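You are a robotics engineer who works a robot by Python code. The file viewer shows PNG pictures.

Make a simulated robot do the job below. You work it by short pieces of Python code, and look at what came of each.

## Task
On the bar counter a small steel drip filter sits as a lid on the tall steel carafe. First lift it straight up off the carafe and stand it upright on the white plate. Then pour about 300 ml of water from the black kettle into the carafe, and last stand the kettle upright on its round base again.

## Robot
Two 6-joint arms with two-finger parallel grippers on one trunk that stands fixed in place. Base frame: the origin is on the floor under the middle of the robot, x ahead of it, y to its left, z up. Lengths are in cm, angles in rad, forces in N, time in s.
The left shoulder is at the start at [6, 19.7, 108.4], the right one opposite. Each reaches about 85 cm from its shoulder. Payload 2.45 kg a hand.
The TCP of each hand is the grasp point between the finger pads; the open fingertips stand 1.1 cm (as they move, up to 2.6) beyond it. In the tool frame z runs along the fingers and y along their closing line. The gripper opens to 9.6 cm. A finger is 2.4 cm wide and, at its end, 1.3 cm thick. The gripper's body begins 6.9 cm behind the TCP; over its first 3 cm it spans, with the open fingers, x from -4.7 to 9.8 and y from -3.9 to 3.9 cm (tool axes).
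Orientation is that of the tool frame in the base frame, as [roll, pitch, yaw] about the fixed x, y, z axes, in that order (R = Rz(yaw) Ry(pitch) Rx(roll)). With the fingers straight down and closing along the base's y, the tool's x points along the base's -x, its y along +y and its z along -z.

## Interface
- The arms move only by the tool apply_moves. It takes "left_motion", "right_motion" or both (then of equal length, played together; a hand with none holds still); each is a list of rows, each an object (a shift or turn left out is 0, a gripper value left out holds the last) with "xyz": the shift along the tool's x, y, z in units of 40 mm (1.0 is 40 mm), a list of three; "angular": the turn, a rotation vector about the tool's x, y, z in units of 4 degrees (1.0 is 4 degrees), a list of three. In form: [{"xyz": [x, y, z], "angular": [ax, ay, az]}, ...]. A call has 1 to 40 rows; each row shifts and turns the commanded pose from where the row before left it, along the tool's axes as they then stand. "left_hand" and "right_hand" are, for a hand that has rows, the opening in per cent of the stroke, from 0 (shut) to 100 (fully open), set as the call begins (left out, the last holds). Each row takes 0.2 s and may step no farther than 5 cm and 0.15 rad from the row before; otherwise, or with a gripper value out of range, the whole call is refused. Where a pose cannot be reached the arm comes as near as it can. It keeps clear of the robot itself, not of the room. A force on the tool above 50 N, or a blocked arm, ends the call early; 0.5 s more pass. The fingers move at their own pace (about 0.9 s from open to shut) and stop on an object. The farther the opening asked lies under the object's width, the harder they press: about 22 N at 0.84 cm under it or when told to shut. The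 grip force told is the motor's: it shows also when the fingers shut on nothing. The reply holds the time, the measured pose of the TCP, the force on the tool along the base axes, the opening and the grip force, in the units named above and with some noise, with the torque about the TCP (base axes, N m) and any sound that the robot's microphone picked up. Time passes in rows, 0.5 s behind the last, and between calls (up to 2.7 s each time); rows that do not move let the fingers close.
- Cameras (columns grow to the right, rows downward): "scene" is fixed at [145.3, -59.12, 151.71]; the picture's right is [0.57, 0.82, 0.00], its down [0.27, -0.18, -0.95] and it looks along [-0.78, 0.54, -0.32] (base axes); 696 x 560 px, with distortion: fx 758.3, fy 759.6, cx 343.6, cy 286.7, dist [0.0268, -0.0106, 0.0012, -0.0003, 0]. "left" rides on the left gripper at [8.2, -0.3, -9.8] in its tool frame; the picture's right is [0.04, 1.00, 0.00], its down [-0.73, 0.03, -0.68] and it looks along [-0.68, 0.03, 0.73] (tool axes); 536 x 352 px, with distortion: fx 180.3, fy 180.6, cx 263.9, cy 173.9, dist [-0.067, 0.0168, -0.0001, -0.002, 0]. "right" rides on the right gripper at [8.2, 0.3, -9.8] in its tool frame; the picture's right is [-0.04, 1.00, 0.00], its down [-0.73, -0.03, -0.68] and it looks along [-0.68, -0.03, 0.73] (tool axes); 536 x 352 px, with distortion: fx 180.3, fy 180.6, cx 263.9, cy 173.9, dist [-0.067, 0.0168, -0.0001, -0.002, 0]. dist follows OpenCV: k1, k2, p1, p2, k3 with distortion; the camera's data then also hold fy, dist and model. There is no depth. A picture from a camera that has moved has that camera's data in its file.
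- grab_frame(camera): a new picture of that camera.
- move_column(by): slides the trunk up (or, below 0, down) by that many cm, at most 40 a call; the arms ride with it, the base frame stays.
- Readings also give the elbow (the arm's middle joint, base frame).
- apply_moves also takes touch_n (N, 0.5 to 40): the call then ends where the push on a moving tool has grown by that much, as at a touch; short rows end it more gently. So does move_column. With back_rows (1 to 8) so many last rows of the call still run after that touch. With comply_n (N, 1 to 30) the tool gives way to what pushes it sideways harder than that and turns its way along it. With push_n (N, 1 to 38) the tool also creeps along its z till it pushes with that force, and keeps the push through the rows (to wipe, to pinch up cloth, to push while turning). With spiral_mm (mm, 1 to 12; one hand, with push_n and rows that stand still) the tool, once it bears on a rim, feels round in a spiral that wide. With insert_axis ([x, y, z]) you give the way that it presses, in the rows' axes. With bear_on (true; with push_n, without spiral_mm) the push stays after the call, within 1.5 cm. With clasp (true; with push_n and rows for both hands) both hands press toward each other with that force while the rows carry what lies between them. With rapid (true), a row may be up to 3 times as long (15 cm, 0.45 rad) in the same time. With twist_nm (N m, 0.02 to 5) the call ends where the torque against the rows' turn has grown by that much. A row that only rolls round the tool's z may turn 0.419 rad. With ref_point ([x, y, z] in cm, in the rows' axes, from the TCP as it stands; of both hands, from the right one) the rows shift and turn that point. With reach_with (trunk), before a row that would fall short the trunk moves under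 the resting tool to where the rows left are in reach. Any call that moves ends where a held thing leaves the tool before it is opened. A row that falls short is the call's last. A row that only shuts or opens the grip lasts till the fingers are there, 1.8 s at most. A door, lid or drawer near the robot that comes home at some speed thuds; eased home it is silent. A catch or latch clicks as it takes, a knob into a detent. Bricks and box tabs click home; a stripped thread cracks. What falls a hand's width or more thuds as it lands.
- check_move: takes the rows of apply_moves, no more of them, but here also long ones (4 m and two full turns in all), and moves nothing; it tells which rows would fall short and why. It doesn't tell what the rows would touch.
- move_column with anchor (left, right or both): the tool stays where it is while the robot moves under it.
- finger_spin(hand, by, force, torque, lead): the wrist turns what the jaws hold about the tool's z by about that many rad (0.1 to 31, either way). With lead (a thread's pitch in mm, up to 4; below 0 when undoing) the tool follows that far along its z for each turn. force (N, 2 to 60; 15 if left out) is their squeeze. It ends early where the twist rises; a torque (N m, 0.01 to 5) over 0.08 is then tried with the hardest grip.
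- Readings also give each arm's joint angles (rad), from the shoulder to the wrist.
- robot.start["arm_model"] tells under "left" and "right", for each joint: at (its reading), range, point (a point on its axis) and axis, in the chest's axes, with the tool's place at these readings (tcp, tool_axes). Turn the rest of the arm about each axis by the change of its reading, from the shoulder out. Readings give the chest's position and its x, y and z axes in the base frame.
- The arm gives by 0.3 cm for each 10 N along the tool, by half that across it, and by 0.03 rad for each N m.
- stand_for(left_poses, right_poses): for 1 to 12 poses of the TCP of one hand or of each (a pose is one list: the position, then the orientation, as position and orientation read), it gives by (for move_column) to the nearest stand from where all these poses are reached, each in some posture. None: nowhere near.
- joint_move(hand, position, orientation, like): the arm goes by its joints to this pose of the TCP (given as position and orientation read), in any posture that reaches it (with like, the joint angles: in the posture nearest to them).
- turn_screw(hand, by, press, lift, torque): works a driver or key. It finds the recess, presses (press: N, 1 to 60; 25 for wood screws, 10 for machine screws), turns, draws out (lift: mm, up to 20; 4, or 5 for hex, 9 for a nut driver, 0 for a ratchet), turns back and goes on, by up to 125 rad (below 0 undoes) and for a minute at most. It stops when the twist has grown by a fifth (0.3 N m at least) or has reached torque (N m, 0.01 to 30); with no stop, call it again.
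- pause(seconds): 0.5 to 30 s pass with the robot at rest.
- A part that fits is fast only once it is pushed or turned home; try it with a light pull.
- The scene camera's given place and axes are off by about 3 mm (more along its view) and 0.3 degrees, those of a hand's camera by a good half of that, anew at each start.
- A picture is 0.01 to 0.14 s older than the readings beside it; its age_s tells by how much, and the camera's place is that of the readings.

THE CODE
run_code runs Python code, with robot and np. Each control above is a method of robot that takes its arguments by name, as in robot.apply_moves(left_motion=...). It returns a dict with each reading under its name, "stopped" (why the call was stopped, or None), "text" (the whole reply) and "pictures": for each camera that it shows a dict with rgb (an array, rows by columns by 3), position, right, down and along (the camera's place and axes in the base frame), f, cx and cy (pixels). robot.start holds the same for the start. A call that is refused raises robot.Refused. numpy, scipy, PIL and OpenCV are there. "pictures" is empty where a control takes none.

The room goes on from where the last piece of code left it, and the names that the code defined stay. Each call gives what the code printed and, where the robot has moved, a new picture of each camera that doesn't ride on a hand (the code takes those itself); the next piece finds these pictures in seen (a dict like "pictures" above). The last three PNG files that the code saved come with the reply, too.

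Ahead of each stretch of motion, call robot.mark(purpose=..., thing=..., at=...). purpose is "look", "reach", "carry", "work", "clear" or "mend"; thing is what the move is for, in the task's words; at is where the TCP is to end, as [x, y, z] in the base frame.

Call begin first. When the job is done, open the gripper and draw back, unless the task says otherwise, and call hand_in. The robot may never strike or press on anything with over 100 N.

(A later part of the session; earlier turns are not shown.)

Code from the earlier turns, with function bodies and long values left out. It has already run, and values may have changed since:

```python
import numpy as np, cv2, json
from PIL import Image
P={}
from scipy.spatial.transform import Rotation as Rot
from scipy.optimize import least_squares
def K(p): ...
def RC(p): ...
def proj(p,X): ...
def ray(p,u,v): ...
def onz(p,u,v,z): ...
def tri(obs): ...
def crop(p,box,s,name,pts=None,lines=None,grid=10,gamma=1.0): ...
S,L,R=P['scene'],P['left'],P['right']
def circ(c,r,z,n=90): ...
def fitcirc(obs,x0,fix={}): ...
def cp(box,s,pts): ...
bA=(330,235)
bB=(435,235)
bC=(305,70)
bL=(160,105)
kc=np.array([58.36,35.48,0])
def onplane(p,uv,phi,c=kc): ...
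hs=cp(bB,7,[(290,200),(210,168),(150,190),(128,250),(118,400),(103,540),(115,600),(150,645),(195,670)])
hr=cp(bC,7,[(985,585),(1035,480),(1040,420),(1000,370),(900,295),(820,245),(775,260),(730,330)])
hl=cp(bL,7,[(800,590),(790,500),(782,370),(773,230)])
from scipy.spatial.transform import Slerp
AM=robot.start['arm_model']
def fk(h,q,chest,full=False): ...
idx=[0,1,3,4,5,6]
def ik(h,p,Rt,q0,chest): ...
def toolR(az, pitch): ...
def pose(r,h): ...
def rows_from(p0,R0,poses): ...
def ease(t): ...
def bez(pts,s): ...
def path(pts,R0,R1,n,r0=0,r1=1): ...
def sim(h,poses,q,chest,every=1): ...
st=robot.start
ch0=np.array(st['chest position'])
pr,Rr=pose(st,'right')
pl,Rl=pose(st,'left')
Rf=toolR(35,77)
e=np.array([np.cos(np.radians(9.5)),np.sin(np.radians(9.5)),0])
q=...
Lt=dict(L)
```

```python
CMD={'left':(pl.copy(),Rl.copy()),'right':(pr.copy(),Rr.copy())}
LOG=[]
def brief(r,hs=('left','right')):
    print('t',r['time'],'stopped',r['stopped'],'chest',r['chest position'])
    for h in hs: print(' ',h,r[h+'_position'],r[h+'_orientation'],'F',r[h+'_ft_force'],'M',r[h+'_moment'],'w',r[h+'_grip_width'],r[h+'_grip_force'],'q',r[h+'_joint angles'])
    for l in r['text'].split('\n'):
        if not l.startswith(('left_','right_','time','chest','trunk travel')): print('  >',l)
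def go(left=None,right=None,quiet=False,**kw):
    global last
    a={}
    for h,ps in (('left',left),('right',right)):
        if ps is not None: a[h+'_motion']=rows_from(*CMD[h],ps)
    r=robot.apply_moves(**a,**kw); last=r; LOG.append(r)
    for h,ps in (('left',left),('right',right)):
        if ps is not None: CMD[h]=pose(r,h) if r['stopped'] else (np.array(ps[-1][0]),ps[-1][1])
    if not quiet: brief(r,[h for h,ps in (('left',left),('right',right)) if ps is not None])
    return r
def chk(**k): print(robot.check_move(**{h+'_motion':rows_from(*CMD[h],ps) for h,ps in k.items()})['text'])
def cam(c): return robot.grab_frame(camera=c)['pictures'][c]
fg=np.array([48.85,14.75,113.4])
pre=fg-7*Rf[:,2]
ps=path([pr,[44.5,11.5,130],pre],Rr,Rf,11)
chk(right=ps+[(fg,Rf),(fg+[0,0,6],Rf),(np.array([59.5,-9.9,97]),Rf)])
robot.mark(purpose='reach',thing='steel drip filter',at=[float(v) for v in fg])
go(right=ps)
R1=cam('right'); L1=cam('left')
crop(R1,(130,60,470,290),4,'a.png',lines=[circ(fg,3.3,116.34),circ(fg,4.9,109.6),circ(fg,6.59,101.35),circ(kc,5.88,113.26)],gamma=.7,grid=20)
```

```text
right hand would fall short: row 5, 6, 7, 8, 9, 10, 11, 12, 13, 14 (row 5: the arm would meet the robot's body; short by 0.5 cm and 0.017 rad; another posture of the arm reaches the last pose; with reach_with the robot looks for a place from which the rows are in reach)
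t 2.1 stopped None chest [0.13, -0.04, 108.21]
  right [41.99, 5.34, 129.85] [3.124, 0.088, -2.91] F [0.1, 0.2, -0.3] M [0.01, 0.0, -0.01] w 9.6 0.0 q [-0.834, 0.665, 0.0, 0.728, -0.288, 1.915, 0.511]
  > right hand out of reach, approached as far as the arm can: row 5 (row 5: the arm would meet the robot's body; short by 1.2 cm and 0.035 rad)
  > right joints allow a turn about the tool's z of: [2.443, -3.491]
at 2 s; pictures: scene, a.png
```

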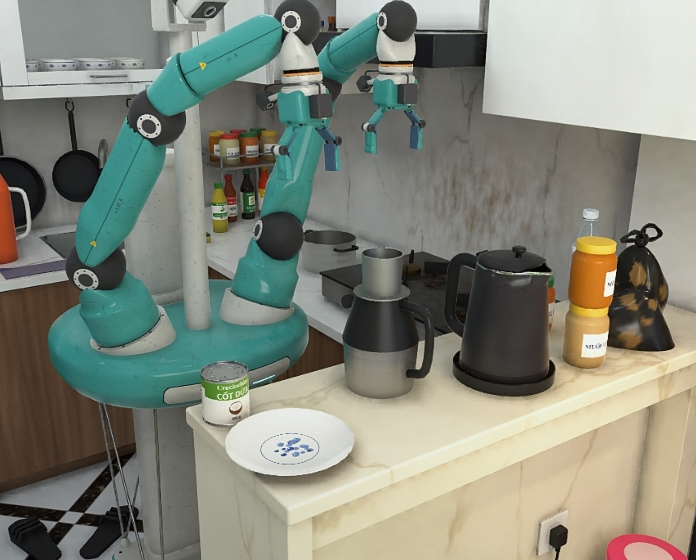

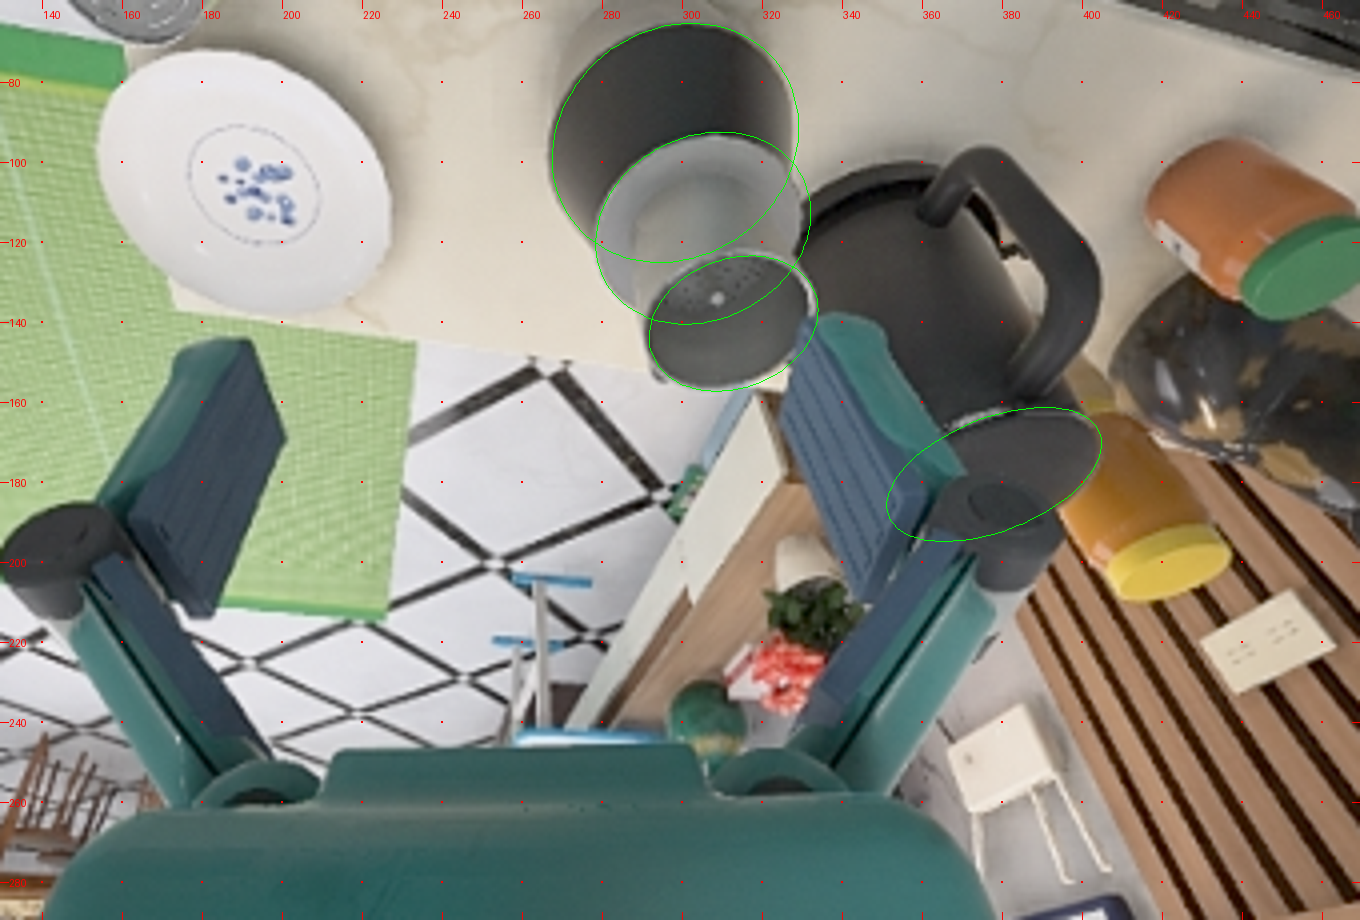

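```python
print(last['text'])
CMD['right']=pose(last,'right')
p0,R0=CMD['right']; qr=last['right_joint angles']
for az,pit in [(35,77),(13,85),(35,85),(35,90),(35,70),(50,70),(60,65),(45,55),(60,45)]:
    Rt=toolR(az,pit); pre=fg-7*Rt[:,2]
    ps=path([p0,pre],R0,Rt,5)+[(fg,Rt),(fg+[0,0,4],Rt)]
    print(az,pit,ik('right',fg,Rt,qr,ch0),ik('right',pre,Rt,qr,ch0)); chk(right=ps)
```

```text
time: 2.1
left_position: [30.73, 31.37, 130.01]
left_orientation: [-3.14, 0.002, -3.14]
left_ft_force: [0.5, -0.1, -0.6]
left_moment: [-0.01, 0.01, 0.0]
left_grip_width: 9.6
left_grip_force: 0.1
left_joint angles: [-0.164, -0.145, 0.0, 1.424, -0.363, 1.899, 0.052]
left_elbow: [4.76, 31.58, 139.78]
right_position: [41.99, 5.34, 129.85]
right_orientation: [3.124, 0.088, -2.91]
right_ft_force: [0.1, 0.2, -0.3]
right_moment: [0.01, 0.0, -0.01]
right_grip_width: 9.6
right_grip_force: 0.0
right_joint angles: [-0.834, 0.665, 0.0, 0.728, -0.288, 1.915, 0.511]
right_elbow: [22.0, -11.78, 136.94]
right hand out of reach, approached as far as the arm can: row 5 (row 5: the arm would meet the robot's body; short by 1.2 cm and 0.035 rad)
right joints allow a turn about the tool's z of: [2.443, -3.491]
trunk travel left (down, up): [-55.9, 3.1]
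chest position: [0.13, -0.04, 108.21]
chest axes: [[1.0, 0.0003, -0.0003], [-0.0003, 1.0, 0.0], [0.0003, 0.0, 1.0]]
35 77 (array([-0.79,  0.81,  0.  ,  1.1 , -0.3 ,  1.26,  0.24]), np.float64(6.039212986137236e-15)) (array([-0.82,  0.79,  0.  ,  0.91, -0.28,  1.48,  0.21]), np.float64(9.410404929012503e-15))
right hand would fall short: row 2, 3, 4, 5, 6, 7 (row 2: the arm would meet the robot's body; short by 3.1 cm and 0.087 rad; no clear posture reaches the last pose from here; it does with the tool turned by [0.262, -0.052, 0.035] rad about the base axes; with reach_with the robot looks for a place from which the rows are in reach)
13 85 (array([-0.79,  0.96,  0.  ,  0.82, -0.29,  1.54,  0.58]), np.float64(7.600923274245878e-15)) (array([-0.83,  1.13,  0.  ,  0.23, -0.31,  1.94,  0.49]), np.float64(0.23769606774451332))
right hand would fall short: row 1, 2, 3, 4, 5, 6, 7 (row 1: the arm would meet the robot's body; short by 1.2 cm and 0.0 rad; no clear posture reaches the last pose from here; it does with the tool turned by [0.506, 0.122, 0.052] rad about the base axes; with reach_with the robot looks for a place from which the rows are in reach)
35 85 (array([-0.78,  0.95,  0.  ,  0.84, -0.26,  1.52,  0.19]), np.float64(4.18148138746781e-11)) (array([-0.81,  1.13,  0.  ,  0.23, -0.28,  1.94,  0.11]), np.float64(0.07990177554068466))
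right hand would fall short: row 1, 2, 3, 4, 5, 6, 7 (row 1: the arm would meet the robot's body; short by 1.1 cm and 0.035 rad; no clear posture reaches the last pose from here; it does with the tool turned by [0.262, -0.052, 0.017] rad about the base axes; with reach_with the robot looks for a place from which the rows are in reach)
35 90 (array([-0.77,  1.07,  0.  ,  0.61, -0.25,  1.71,  0.16]), np.float64(1.4879288646084354e-13)) (array([-0.8 ,  1.14,  0.  ,  0.23, -0.27,  1.96,  0.11]), np.float64(1.6715014616884603))
right hand would fall short: row 1, 2, 3, 4, 5, 6, 7 (row 1: the arm would meet the robot's body; short by 1.3 cm and 0.035 rad; no clear posture reaches the last pose from here; it does with the tool turned by [0.524, -0.087, 0.0] rad about the base axes; with reach_with the robot looks for a place from which the rows are in reach)
35 70 (array([-0.79,  0.72,  0.  ,  1.28, -0.35,  1.06,  0.29]), np.float64(1.865367758440656e-14)) (array([-0.83,  0.65,  0.  ,  1.18, -0.32,  1.24,  0.27]), np.float64(3.164135620181696e-15))
right hand would fall short: row 6, 7 (row 6: the arm would meet the robot's body; short by 1.7 cm and 0.0 rad; no clear posture reaches the last pose from here; it does with the tool turned by [0.209, 0.14, 0.087] rad about the base axes; with reach_with the robot looks for a place from which the rows are in reach)
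50 70 (array([-0.76,  0.72,  0.  ,  1.28, -0.24,  1.05, -0.04]), np.float64(8.15722460348006e-15)) (array([-0.79,  0.64,  0.  ,  1.17, -0.22,  1.23, -0.06]), np.float64(3.328001095639884e-11))
every row is in reach
60 65 (array([-0.72,  0.67,  0.  ,  1.36, -0.14,  0.93, -0.29]), np.float64(2.1090357908011514e-14)) (array([-0.74,  0.57,  0.  ,  1.29, -0.13,  1.1 , -0.3 ]), np.float64(1.7942564749356562e-14))
every row is in reach
45 55 (array([-0.76,  0.57,  0.  ,  1.61, -0.36,  0.62,  0.16]), np.float64(1.1017691773781826e-10)) (array([-0.79,  0.42,  0.  ,  1.62, -0.32,  0.75,  0.13]), np.float64(2.252101961944389e-12))
every row is in reach
60 45 (array([-0.65,  0.51,  0.  ,  1.73,  0.13,  0.39, -0.57]), np.float64(4.516007873302473e-12)) (array([-0.65,  0.34,  0.  ,  1.79,  0.11,  0.51, -0.55]), np.float64(2.6432810035296697e-13))
every row is in reach
at 2 s; pictures: scene
```

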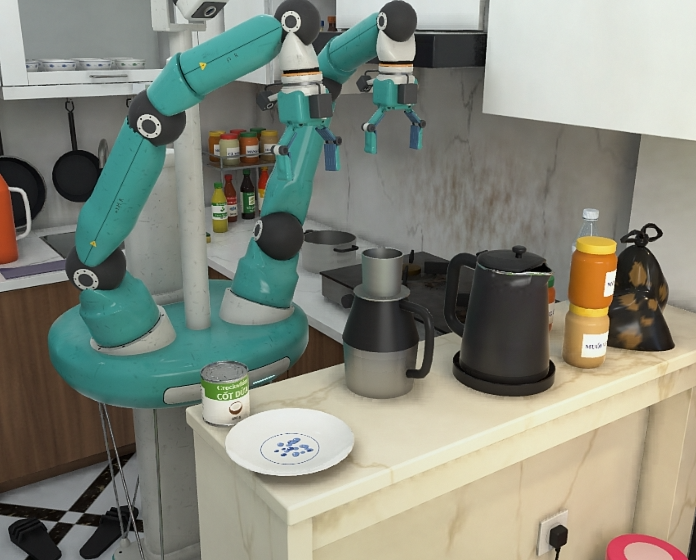

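```python
def ok(**k):
    t=robot.check_move(**{h+'_motion':rows_from(*CMD[h],ps) for h,ps in k.items()})['text']; print(t); return 'every row is in reach' in t
Rf=toolR(55,70); fg=np.array([48.85,14.68,113.7]); pre=fg-7*Rf[:,2]
ps=path([p0,[45.3,10.8,125.5],pre],R0,Rf,8)
plate=np.array([59.49,-9.89,93.07])
rest=[(fg,Rf),(fg+[0,0,3],Rf),(fg+[0,0,7],Rf)]+path([fg+[0,0,7],[57,-5,121],[59.5,-9.9,115],[59.5,-9.9,97]],Rf,Rf,8)
if ok(right=ps+rest):
    robot.mark(purpose='reach',thing='steel drip filter',at=[float(v) for v in fg])
    go(right=ps)
    print(CMD['right'][0],Rot.from_matrix(pose(last,'right')[1]@Rf.T).as_rotvec()*57.3)
    R2=cam('right')
    crop(R2,(130,40,470,270),4,'a.png',lines=[circ(fg,3.3,116.34),circ(fg,4.8,109.6),circ(fg,6.59,101.35),circ(kc,5.88,113.26)],gamma=.7,grid=20)
```

```text
right hand would fall short: row 11 (row 11: the arm would meet the robot's body; short by 1.3 cm and 0.0 rad; another posture of the arm reaches the last pose; with reach_with the robot looks for a place from which the rows are in reach)
at 2 s; pictures: scene
```

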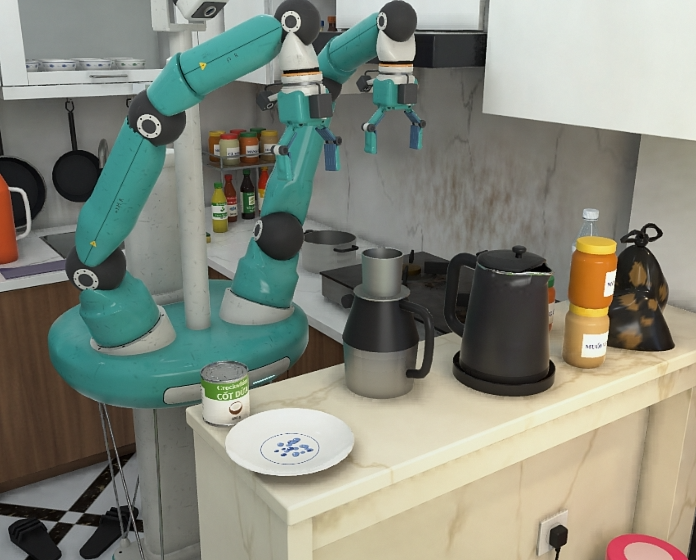

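```python
Rf=toolR(60,65); fg=np.array([48.85,14.68,113.7]); pre=fg-7*Rf[:,2]
ps=path([p0,[45.3,10.0,125.5],pre],R0,Rf,9)
rest=[(fg,Rf),(fg+[0,0,3],Rf),(fg+[0,0,7],Rf)]+path([fg+[0,0,7],[57,-5,121],[59.5,-9.9,115],[59.5,-9.9,97]],Rf,Rf,8)
if ok(right=ps+rest):
    robot.mark(purpose='reach',thing='steel drip filter',at=[float(v) for v in fg])
    go(right=ps)
    print(CMD['right'][0],Rot.from_matrix(pose(last,'right')[1]@Rf.T).as_rotvec()*57.3)
    R2=cam('right')
    crop(R2,(100,40,440,270),4,'a.png',lines=[circ(fg,3.3,116.34),circ(fg,4.8,109.6),circ(fg,6.59,101.35),circ(kc,5.88,113.26)],gamma=.7,grid=20)
```

```text
every row is in reach
Traceback (most recent call last):
  File "code10", line 7, in <module>
    go(right=ps)
    ~~^^^^^^^^^^
  File "code7", line 14, in go
    r=robot.apply_moves(**a,**kw); last=r; LOG.append(r)
Refused: row 5 steps farther than a row can; nothing moved
at 2 s; pictures: scene
```

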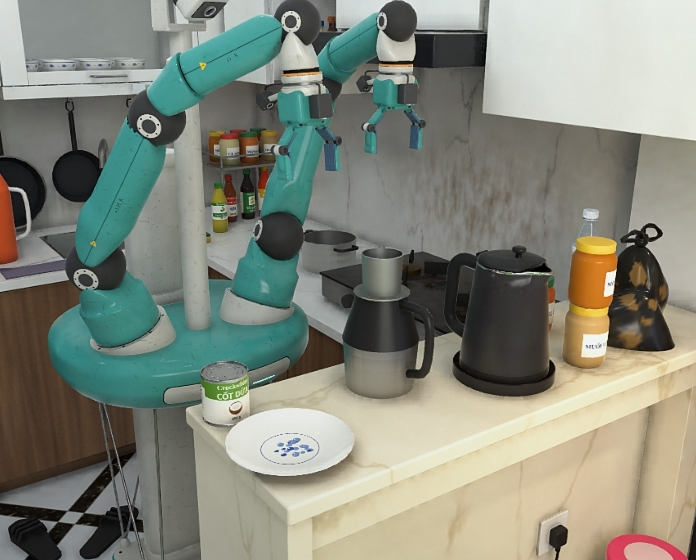

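```python
ps=path([p0,[45.3,10.0,125.5],pre],R0,Rf,11)
if ok(right=ps+rest):
    robot.mark(purpose='reach',thing='steel drip filter',at=[float(v) for v in fg])
    go(right=ps)
    print(CMD['right'][0],Rot.from_matrix(pose(last,'right')[1]@Rf.T).as_rotvec()*57.3)
    R2=cam('right')
    crop(R2,(100,40,440,270),4,'a.png',lines=[circ(fg,3.3,116.34),circ(fg,4.8,109.6),circ(fg,6.59,101.35),circ(kc,5.88,113.26)],gamma=.7,grid=20)
```

```text
every row is in reach
t 4.7 stopped None chest [0.14, -0.03, 108.21]
  right [47.48, 12.0, 119.84] [3.139, 0.431, -2.095] F [-0.3, 0.0, 0.3] M [0.0, -0.04, 0.0] w 9.6 0.1 q [-0.733, 0.572, 0.0, 1.281, -0.131, 1.115, -0.302]
  > right joints allow a turn about the tool's z of: [3.316, -2.618]
[ 47.37  12.12 120.04] [-0.2   0.27  0.03]
at 5 s; pictures: scene, a.png
```

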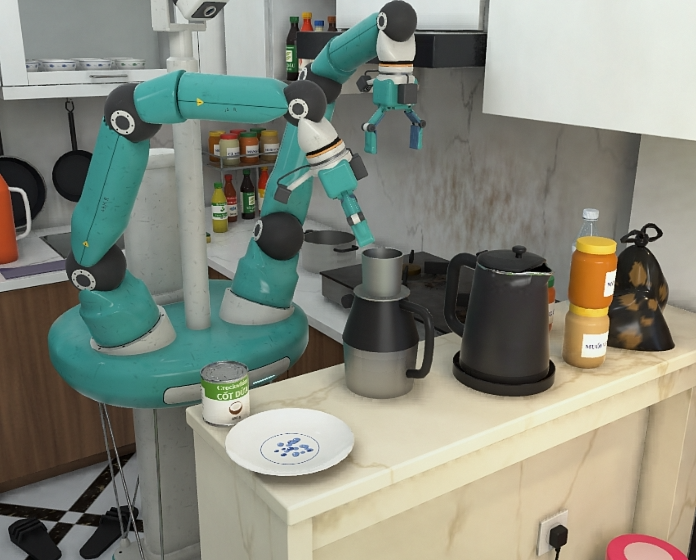

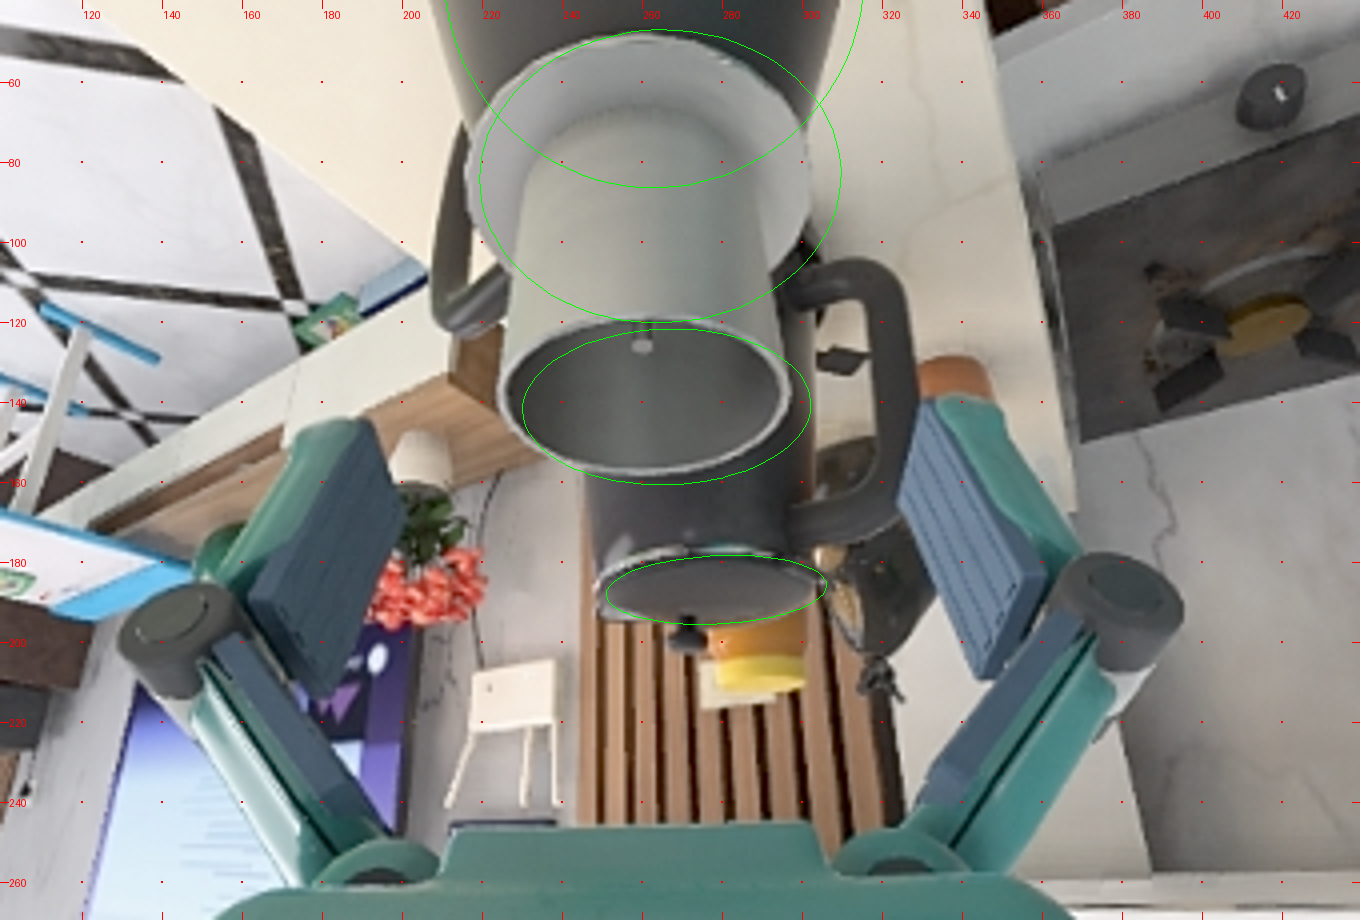

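```python
def camavg(c,n=8):
    ps=[cam(c) for _ in range(n)]; p=dict(ps[0])
    p['rgb']=np.mean([q['rgb'] for q in ps],0).round().astype(np.uint8)
    p['position']=np.mean([q['position'] for q in ps],0)
    M=Rot.from_matrix([RC(q) for q in ps]).mean().as_matrix(); p['right'],p['down'],p['along']=M
    p['sd']=np.std([q['position'] for q in ps],0)
    return p
R2b=camavg('right'); print(R2['position'],R2b['position'],R2b['sd'])
Lb=camavg('left'); print(L['position'],Lb['position'],Lb['sd'])
Sb=camavg('scene')
print(robot.grab_frame(camera='right').keys())
crop(R2b,(150,95,370,225),6,'a.png',gamma=.6)
crop(R1,(260,55,420,205),8,'b.png',gamma=.6)
crop(Lb,(150,115,380,235),6,'c.png',gamma=.6)
```

```text
[ 41.52   2.27 125.23] [ 41.52   2.27 125.23] [0. 0. 0.]
[ 22.44  30.96 139.69] [ 22.49  30.97 139.68] [0. 0. 0.]
dict_keys(['stopped', 'text', 'taken', 'pictures'])
at 5 s; pictures: a.png, b.png, c.png
```

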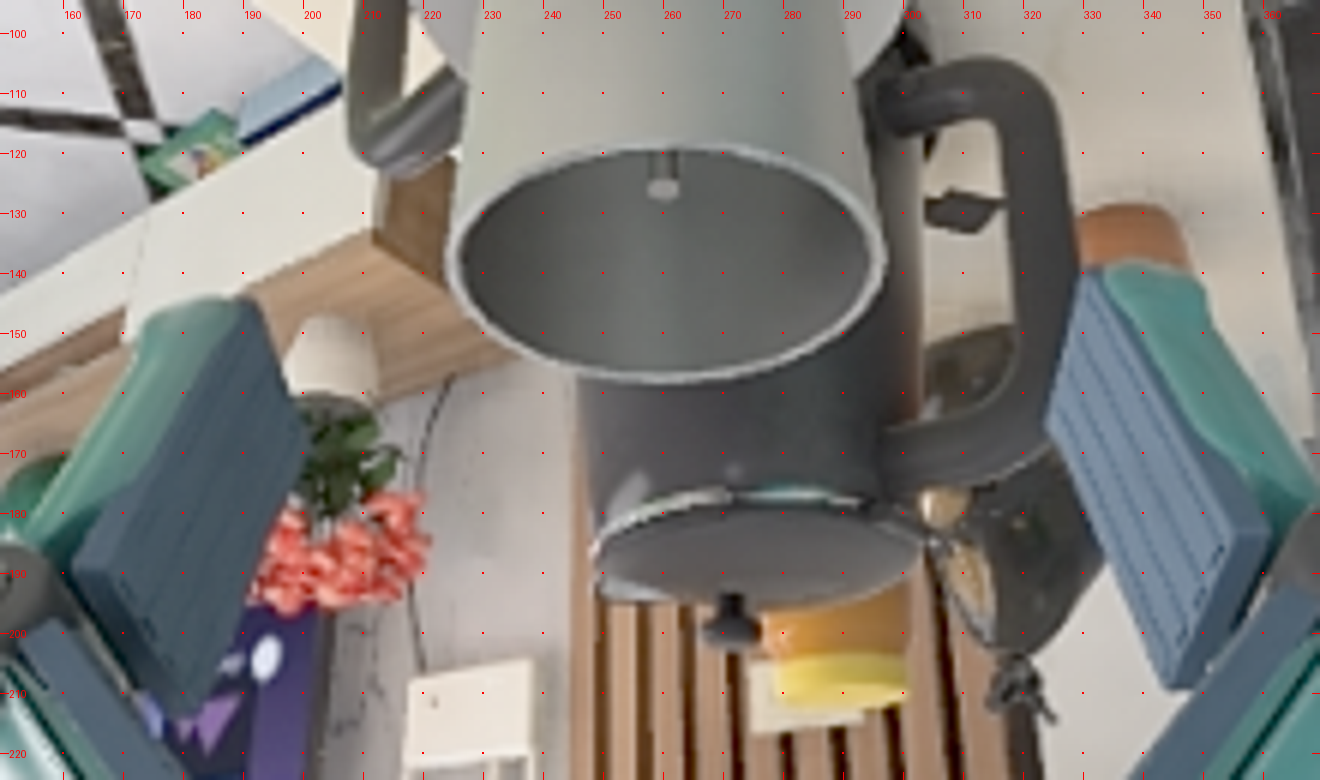

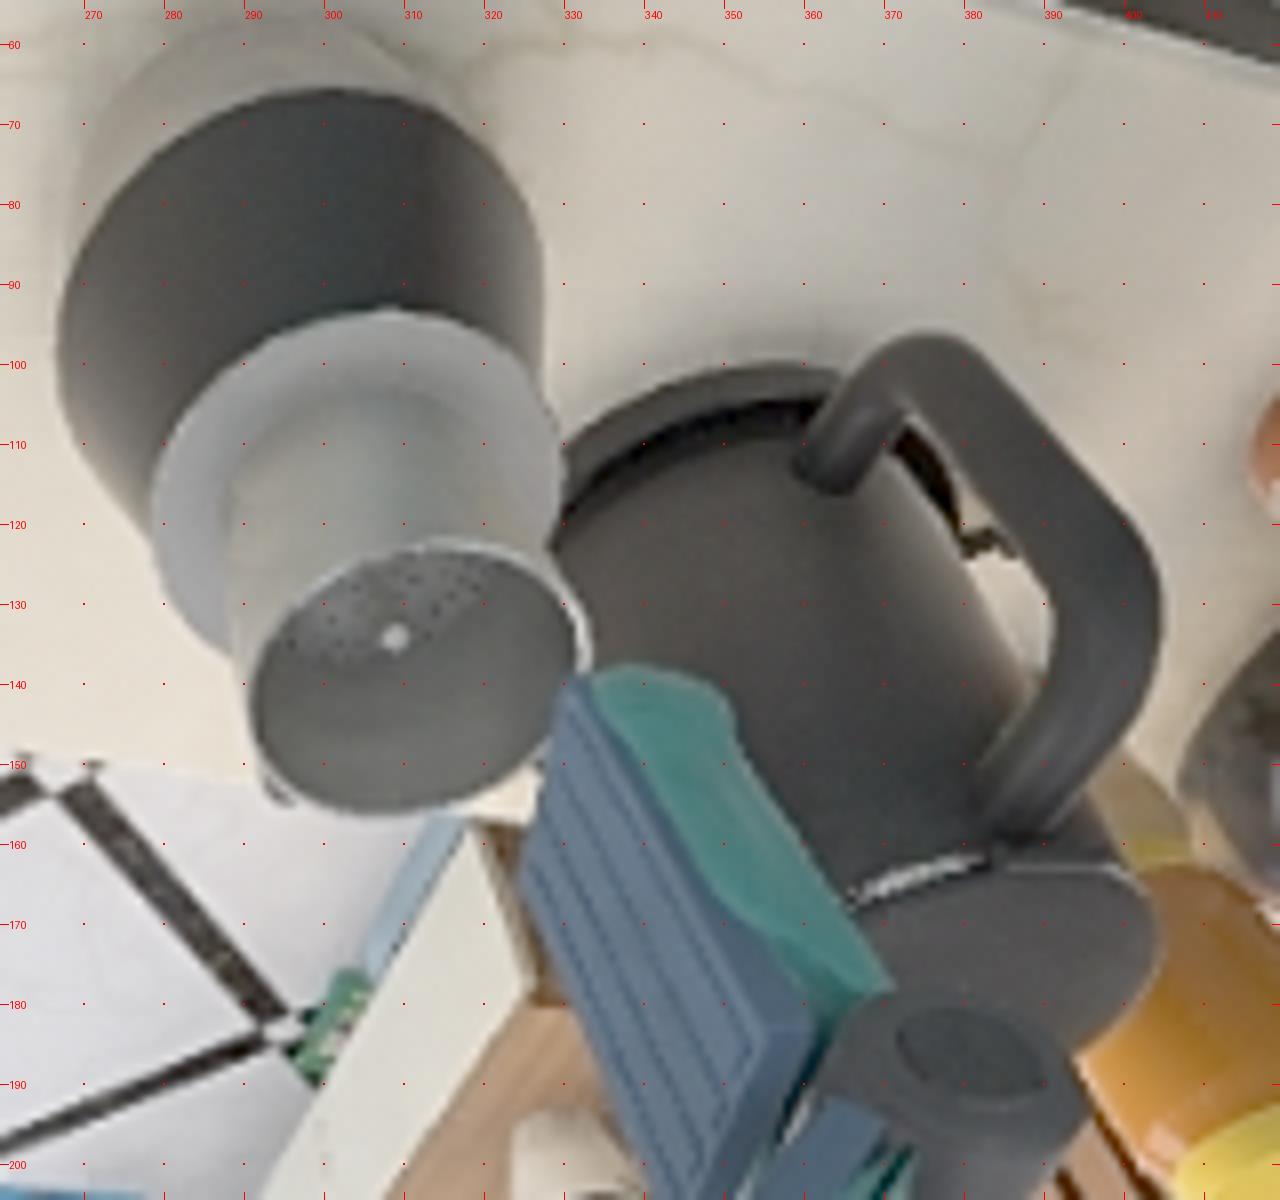

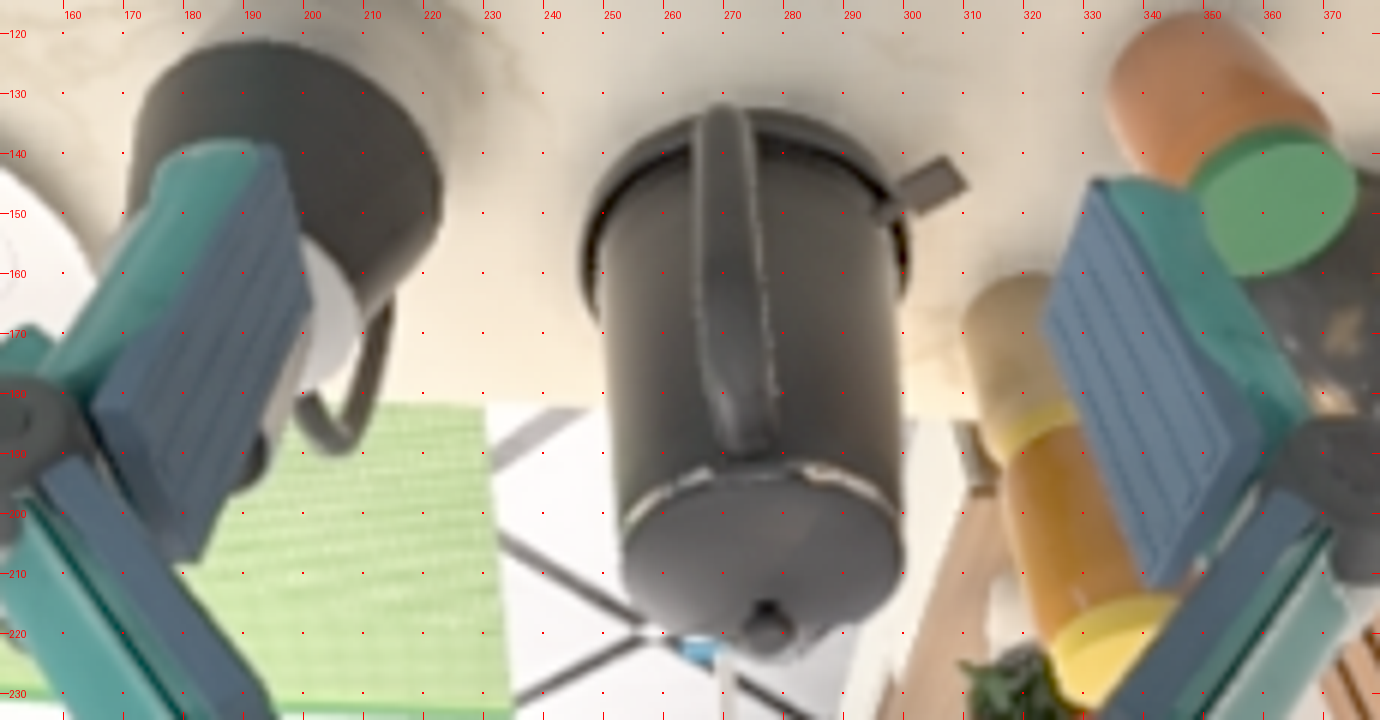

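```python
views={'S':(S,'scene'),'R':(R,'right'),'R1':(R1,'right'),'R2':(R2,'right'),'L':(Lb,'left')}
def toolcam(p,h,pos,Rt):
    q=dict(p); q['position']=Rt.T@(p['position']-pos)
    for k in ['right','down','along']: q[k]=Rt.T@p[k]
    return q
TC={'left':toolcam(L,'left',pl,Rl),'right':toolcam(R,'right',pr,Rr)}
print([TC[h]['position'] for h in TC])
b2=(150,95);b1=(260,55);bl=(150,115);b14=(130,60);b24=(100,40)
one=lambda b,s,x,y: cp(b,s,[(x,y)])[0]
PT={'pl1':([59.65,-9.87,93.08],{'S':(290,448.2),'R':(253.7,139.9),'R1':one(b14,4,254,192)}),
 'pl2':([61.6,-7.75,93.05],{'S':(309.5,449.7),'R':(260.5,144.7),'R1':one(b14,4,289,220)}),
 'pl3':([60.47,-11.48,93.04],{'S':(283.2,454.2),'R':(249,142.2),'R1':one(b14,4,231,199)}),
 'pl4':([59.05,-11.88,93.07],{'S':(276,450.6),'R':(247.3,138.5),'R1':one(b14,4,223,178)}),
 'cf':([71.24,-17.1,92.2],{'S':(287.5,509),'R':(236.7,166.4),'R1':one(b14,4,177,309)}),
 'stem':([48.9,14.6,115],{'R':one(bC,7,459,547),'R1':one(b1,8,395,636),'R2':one(b2,6,663,189)}),
 'knob':([59.67,35.68,116],{'S':one(bB,7,589,101),'R':one(bC,7,970,826),'L':one(bl,6,768,631),'R2':one(b2,6,732,630)}),
 'spout':([66.5,36.4,113.2],{'S':one(bB,7,822,270),'R':one(bC,7,822,890),'R2':one(b2,6,600,596)}),
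}
CI={'frim':([48.9,14.6,116.3,3.3],{'S':cp(bA,7,[(226,131),(509,131),(370,166),(280,157),(460,155)]),'R':cp(bC,7,[(372,602),(440,684),(540,661),(623,545),(550,479),(470,498),(400,553),(600,603)]),'R1':cp(b1,8,[(249,710),(330,571),(450,543),(550,583),(586,650),(380,812),(480,795),(280,782)]),'R2':cp(b2,6,[(452,268),(680,146),(877,252),(660,377),(520,183),(830,186),(520,350),(810,338)])}),
 'flange':([48.9,14.6,109.6,4.8],{'S':cp(bA,7,[(162,395),(563,400),(365,462),(240,445),(490,446)]),'R':cp(bC,7,[(238,470),(290,378),(370,324),(450,312),(520,335),(556,400)]),'R1':cp(b1,8,[(151,510),(230,373),(390,309),(500,352),(564,470),(190,622)]),'R2':cp(b24,4,[(465,180),(520,76),(645,35),(770,80),(811,180)]),'L':cp(bL,7,[(290,345),(335,385),(354,435),(335,495)])}),
 'shoulder':([48.9,14.6,101.3,6.6],{'S':cp(bA,7,[(87,715),(624,725),(360,822),(200,800),(500,806),(600,765),(120,760)]),'R':cp(bC,7,[(115,360),(150,270),(240,182),(350,147),(440,175)]),'L':cp(bL,7,[(230,119),(130,160),(330,148),(420,220),(446,295)]),'R1':cp(b1,8,[(57,350),(110,213),(220,113),(335,87),(470,135),(540,255)])}),
 'base':([58.35,35.5,94.6,8.97],{'S':cp(bB,7,[(126,880),(841,925),(150,830),(820,885),(560,1054),(300,1014),(750,1028)]),'R':cp(bC,7,[(560,345),(620,300),(700,270)]),'L':cp(bL,7,[(606,380),(992,370),(830,216),(690,252),(930,258)]),'R1':cp(b1,8,[(580,485),(680,417),(790,394)])}),
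 'krim':([58.36,35.4,113.26,5.9],{'S':cp(bB,7,[(293,190),(340,232),(440,260),(520,272)]),'R':cp(bC,7,[(745,800),(780,732),(870,662),(960,628),(1080,612),(1130,635)]),'L':cp(bL,7,[(665,680),(740,625),(860,612),(940,642),(982,700)]),'R1':cp(b1,8,[(870,891),(960,863),(1100,866)]),'R2':cp(b2,6,[(594,548),(630,517),(700,497),(790,494),(900,515)])}),
}
FG={'right':(cp(b2,6,[(252,298),(310,452),(200,712)]),cp(b2,6,[(1081,268),(1046,427),(1166,689)])),
    'left':(cp(bl,6,[(277,146),(312,303),(197,565)]),cp(bl,6,[(1094,178),(1043,322),(1148,588)]))}
def adj(p,d):
    q=dict(p); M=RC(p); q['position']=p['position']+M.T@d[:3]
    q['right'],q['down'],q['along']=Rot.from_rotvec(np.radians(d[3:])).as_matrix()@M; return q
def circres(p,c,pts):
    out=[]
    for q in pts:
        X=onz(p,q[0],q[1],c[2]); a=np.arctan2(X[1]-c[1],X[0]-c[0])
        t=a+np.linspace(-.3,.3,61); uv=proj(p,np.c_[c[0]+c[3]*np.cos(t),c[1]+c[3]*np.sin(t),np.full(61,c[2])])
        i=min(max(np.linalg.norm(uv-q,axis=1).argmin(),1),59); T=uv[i+1]-uv[i-1]; T/=np.linalg.norm(T); e_=q-uv[i]; out.append(T[0]*e_[1]-T[1]*e_[0])
    return out
def BA():
    names=[];x0=[]
    def add(n,v): names.append((n,len(x0),len(v))); x0.extend(v)
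    for c in ['scene','left','right']: add('m'+c,[0.]*6)
    for v in views: add('v'+v,[0.]*6)
    for n in PT: add(n,PT[n][0])
    for n in CI: add(n,CI[n][0])
    add('fg',[1.15,1.1,-3.4])
    def un(x): return {n:x[i:i+k] for n,i,k in names}
    def f(x):
        D=un(x); res=[]
        res+=list(D['mscene']/[.3,.3,.6,.3,.3,.3])
        for c in ['left','right']: res+=list(D['m'+c]/[.17,.17,.3,.17,.17,.17])
        cams={}
        for v,(p,c) in views.items():
            res+=list(D['v'+v]/(np.array([.06,.06,.06,.12,.12,.12]) if c!='scene' else .001)); cams[v]=adj(p,D['m'+c]+D['v'+v])
        for n in PT:
            for v,uv in PT[n][1].items(): res+=list((proj(cams[v],D[n])[0]-uv)/(1. if n in('spout','knob','cf') else .5))
        for n in CI:
            for v,uv in CI[n][1].items(): res+=list(np.array(circres(cams[v],D[n],uv))/.8)
        a,b,c=D['fg']; res+=[(a-1.15)/.1,(b-1.1)/.1]
        for h in FG:
            q=adj(TC[h],D['m'+h])
            for sg,uv in zip((-1,1),FG[h]): res+=list((proj(q,[[a,sg*4.8,b],[-a,sg*4.8,b],[-a,sg*4.8,c]])-uv).ravel()/1.0)
        return np.array(res)
    s=least_squares(f,np.array(x0,float)); return un(s.x),s
D,s=BA(); print(np.sqrt(np.mean(s.fun**2)))
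for k,v in D.items(): print(k,v)
```

```text
[array([ 8.22, -0.41, -9.69]), array([ 7.99,  0.39, -9.75])]
0.5376767579810692
mscene [-0.    0.2  -0.13  0.36 -0.22  0.12]
mleft [ 0.09  0.19  0.2  -0.03  0.02  0.03]
mright [ 0.12 -0.09  0.28  0.11  0.03 -0.16]
vS [-0.  0. -0.  0. -0.  0.]
vR [0.01 0.01 0.03 0.05 0.02 0.01]
vR1 [ 0.02  0.05  0.03  0.1  -0.01 -0.01]
vR2 [ 0.04 -0.03 -0.05 -0.03 -0.03 -0.04]
vL [-0.   -0.01 -0.03 -0.02  0.02 -0.  ]
pl1 [60.38 -9.82 92.32]
pl2 [62.27 -7.63 92.26]
pl3 [ 61.19 -11.45  92.29]
pl4 [ 59.73 -11.83  92.28]
cf [ 71.99 -17.1   91.56]
stem [ 49.42  14.88 113.78]
knob [ 60.29  35.96 115.33]
spout [ 67.08  36.78 112.62]
frim [ 49.47  14.99 115.55   3.35]
flange [ 49.5   15.04 108.77   4.79]
shoulder [ 49.53  14.97 100.51   6.61]
base [59.11 35.72 93.79  8.96]
krim [ 59.08  35.69 112.64   5.91]
fg [ 1.13  1.01 -3.2 ]
at 5 s; pictures: none, as the robot has not moved
```

```python
def fingers(p,Rt,w=9.6,tip=1.1):
    Ls=[]
    for sg in(-1,1):
        y=sg*w/2;y2=sg*(w/2+1.3)
        Ls.append(np.array([[1.2,y,tip],[-1.2,y,tip],[-1.2,y,tip-4.3],[1.2,y,tip-4.3],[1.2,y,tip],[1.2,y2,tip],[-1.2,y2,tip],[-1.2,y,tip]])@Rt.T+p)
    return Ls
Sa=adj(S,D['mscene'])
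ims=[]
for q in (S,Sa):
    crop(q,(180,110,280,175),6,'t1.png',lines=fingers(pr,Rr)); a=Image.open('t1.png').copy()
    crop(q,(350,105,435,170),6,'t1.png',lines=fingers(pl,Rl)); b=Image.open('t1.png').copy()
    ims.append(np.hstack([np.array(a),np.array(b)]))
Image.fromarray(np.vstack(ims)).save('a.png')
import os; os.remove('t1.png')
```

```text
at 5 s; pictures: a.png
```

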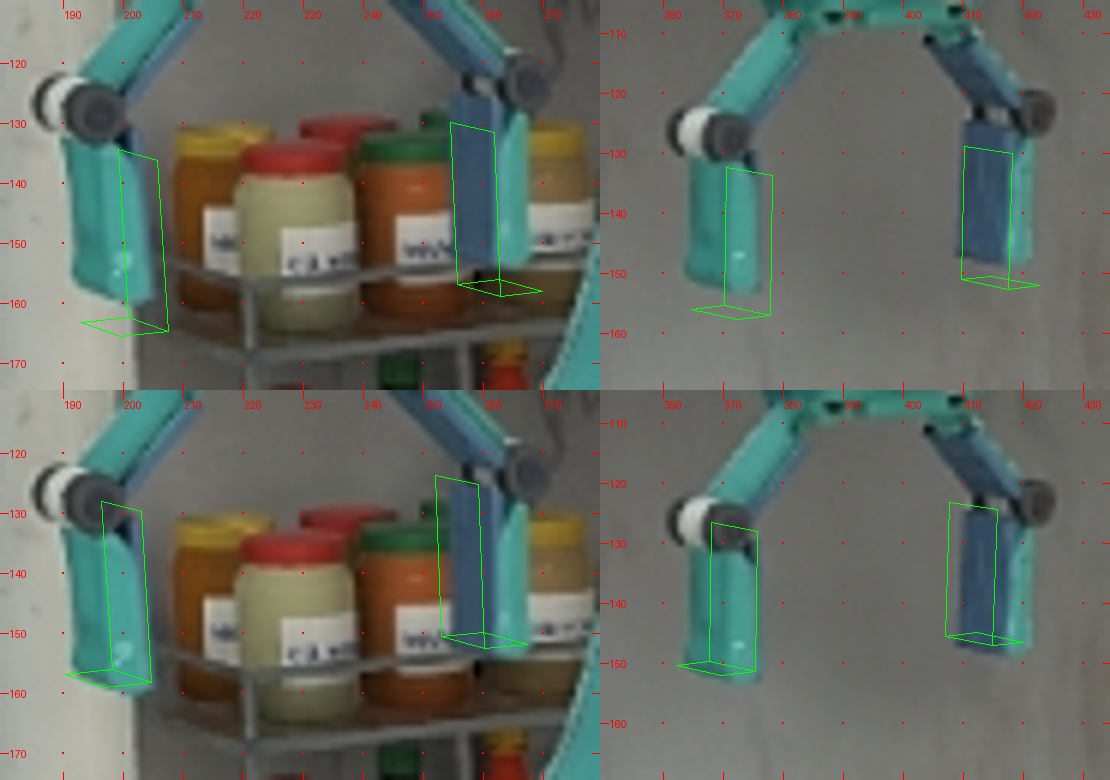

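```python
TC['left']['position']=np.array([8.2,-.33,-9.8]); TC['right']['position']=np.array([8.2,.33,-9.8])
tp=np.array([[1.15,4.8,-3.2],[1.15,4.8,1.1],[-1.15,4.8,1.1],[-1.15,4.8,-3.2],[-1.15,-4.8,1.1],[-1.15,-4.8,1.1]])
KN=[('S',tp@Rr.T+[36.7,-5.78,133.04],cp((180,110),6,[(451,90),(456,262),(499,268),(495,99),(153,303),(153,303)])),
    ('S',tp@Rl.T+[30.7,31.36,130.04],cp((350,105),6,[(364,121),(361,259),(407,265),(410,126),(158,292),(158,292)]))]
def BA():
    names=[];x0=[]
    def add(n,v): names.append((n,len(x0),len(v))); x0.extend(v)
    for c in ['scene','left','right']: add('m'+c,[0.]*6)
    for v in views: add('v'+v,[0.]*6)
    for n in PT: add(n,PT[n][0])
    for n in CI: add(n,CI[n][0])
    add('fg',[1.15,1.1,-3.4])
    def un(x): return {n:x[i:i+k] for n,i,k in names}
    def f(x):
        D=un(x); res=[]
        res+=list(D['mscene']/[.3,.3,.6,.3,.3,.3])
        for c in ['left','right']: res+=list(D['m'+c]/[.17,.17,.3,.17,.17,.17])
        cams={}
        for v,(p,c) in views.items():
            res+=list(D['v'+v]/(np.array([.08,.08,.08,.12,.12,.12]) if c!='scene' else .001)); cams[v]=adj(p,D['m'+c]+D['v'+v])
        for n in PT:
            for v,uv in PT[n][1].items(): res+=list((proj(cams[v],D[n])[0]-uv)/(1. if n in('spout','knob','cf') else .5))
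        for n in CI:
            for v,uv in CI[n][1].items(): res+=list(np.array(circres(cams[v],D[n],uv))/.8)
        for v,X,uv in KN: res+=list((proj(cams[v],X)-uv).ravel()/1.2)
        a,b,c=D['fg']; res+=[(a-1.15)/.1,(b-1.1)/.1]
        for h in FG:
            q=adj(TC[h],D['m'+h])
            for sg,uv in zip((-1,1),FG[h]): res+=list((proj(q,[[a,sg*4.8,b],[-a,sg*4.8,b],[-a,sg*4.8,c]])-uv).ravel()/1.0)
        return np.array(res)
    s=least_squares(f,np.array(x0,float)); return un(s.x),s
D,s=BA(); print(np.sqrt(np.mean(s.fun**2)))
for k,v in D.items(): print(k,v)
pm,Rm=pose(last,'right'); print('cup in tool',Rm.T@(D['frim'][:3]-pm), 'fk',fk('right',last['right_joint angles'],ch0)[0], 'camTCP',R2['position']-Rm@TC['right']['position'])
```

```text
0.5635449240752931
mscene [ 0.15  0.15  0.17  0.25 -0.08  0.28]
mleft [0.03 0.14 0.19 0.03 0.08 0.05]
mright [ 0.18  0.09  0.32  0.04  0.01 -0.12]
vS [ 0.  0.  0.  0. -0.  0.]
vR [ 0.01 -0.01  0.01  0.01  0.    0.02]
vR1 [0.01 0.03 0.03 0.02 0.03 0.  ]
vR2 [ 0.04 -0.04 -0.12  0.01 -0.02 -0.04]
vL [-0.03  0.03 -0.05  0.03  0.06  0.01]
pl1 [60.25 -9.76 92.59]
pl2 [62.13 -7.57 92.53]
pl3 [ 61.06 -11.38  92.55]
pl4 [ 59.61 -11.76  92.55]
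cf [ 71.83 -16.98  91.79]
stem [ 49.3   14.8  114.08]
knob [ 60.08  35.74 115.61]
spout [ 66.84  36.59 112.93]
frim [ 49.34  14.9  115.84   3.31]
flange [ 49.39  14.97 109.08   4.74]
shoulder [ 49.41  14.88 100.83   6.55]
base [58.93 35.52 94.23  8.94]
krim [ 58.86  35.46 112.94   5.87]
fg [ 1.12  0.94 -3.3 ]
cup in tool [-1.45 -0.17  5.07] fk [ 47.49  11.95 119.98] camTCP [ 47.56  12.11 119.75]
at 5 s; pictures: none, as the robot has not moved
```

```python
cc=np.array([49.37,14.9,0]); kc=np.array([58.9,35.49,0])
fg=np.array([49.25,14.98,113.3])
ps=path([CMD['right'][0],fg],Rf,Rf,6)
if ok(right=ps+[(fg+[0,0,7],Rf)]):
    robot.mark(purpose='reach',thing='steel drip filter',at=[49.35,14.9,113.2])
    go(right=ps)
    if not last['stopped']:
        go(right=[(fg,Rf)]*2,right_hand=55)
    R3=cam('right'); crop(adj(R3,D['mright']),(100,20,440,270),4,'a.png',lines=[circ(cc,3.31,115.84),circ(cc,4.74,109.08),circ(kc,5.87,112.94)],gamma=.7,grid=20)
```

```text
every row is in reach
t 6.4 stopped None chest [0.13, -0.03, 108.21]
  right [49.15, 14.88, 112.95] [3.138, 0.431, -2.098] F [0.2, 0.2, -0.1] M [-0.02, 0.02, -0.01] w 9.6 0.1 q [-0.716, 0.684, 0.0, 1.346, -0.141, 0.939, -0.293]
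  > right joints allow a turn about the tool's z of: [3.316, -2.618]
t 7.7 stopped None chest [0.12, -0.04, 108.21]
  right [49.2, 14.88, 112.97] [3.136, 0.43, -2.093] F [-0.4, 0.9, 1.4] M [0.03, 0.12, 0.02] w 6.39 21.8 q [-0.712, 0.688, 0.0, 1.339, -0.134, 0.944, -0.304]
  > right joints allow a turn about the tool's z of: [3.316, -2.618]
at 8 s; pictures: scene, a.png
```

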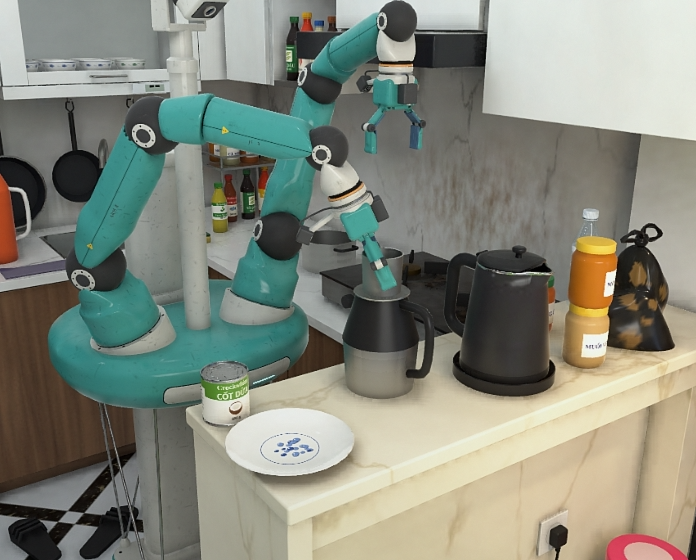

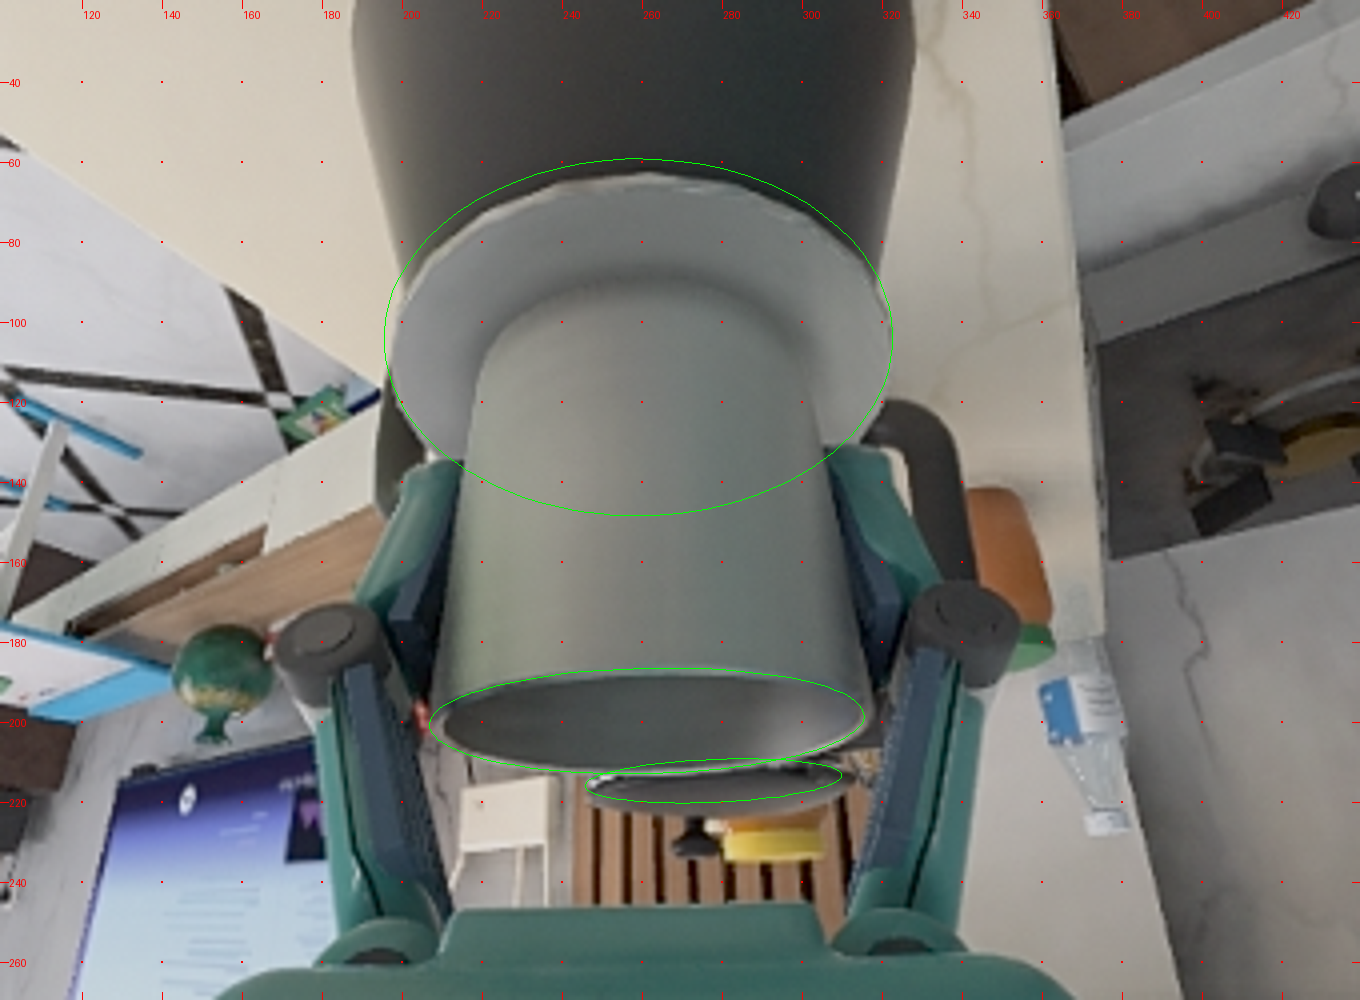

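```python
ps=path([fg,fg+[0,0,6.5]],Rf,Rf,8)
if ok(right=ps):
    robot.mark(purpose='carry',thing='steel drip filter',at=[49.25,14.9,119.5])
    go(right=ps)
    R4=cam('right'); S4=cam('scene')
    crop(adj(R4,D['mright']),(100,0,440,250),4,'a.png',gamma=.7,grid=20)
    crop(adj(S4,D['mscene']),(330,195,450,345),8,'b.png',lines=[circ(cc,4.74,109.08+6.5),circ(cc,4.3,108.9)],gamma=.7)
```

```text
every row is in reach
t 9.6 stopped None chest [0.14, -0.03, 108.21]
  right [49.2, 14.82, 119.63] [3.138, 0.431, -2.093] F [0.3, -0.3, 0.4] M [0.01, -0.03, 0.01] w 6.39 21.7 q [-0.745, 0.691, 0.0, 1.108, -0.127, 1.171, -0.302]
  > right joints allow a turn about the tool's z of: [3.316, -2.618]
at 10 s; pictures: scene, a.png, b.png
```

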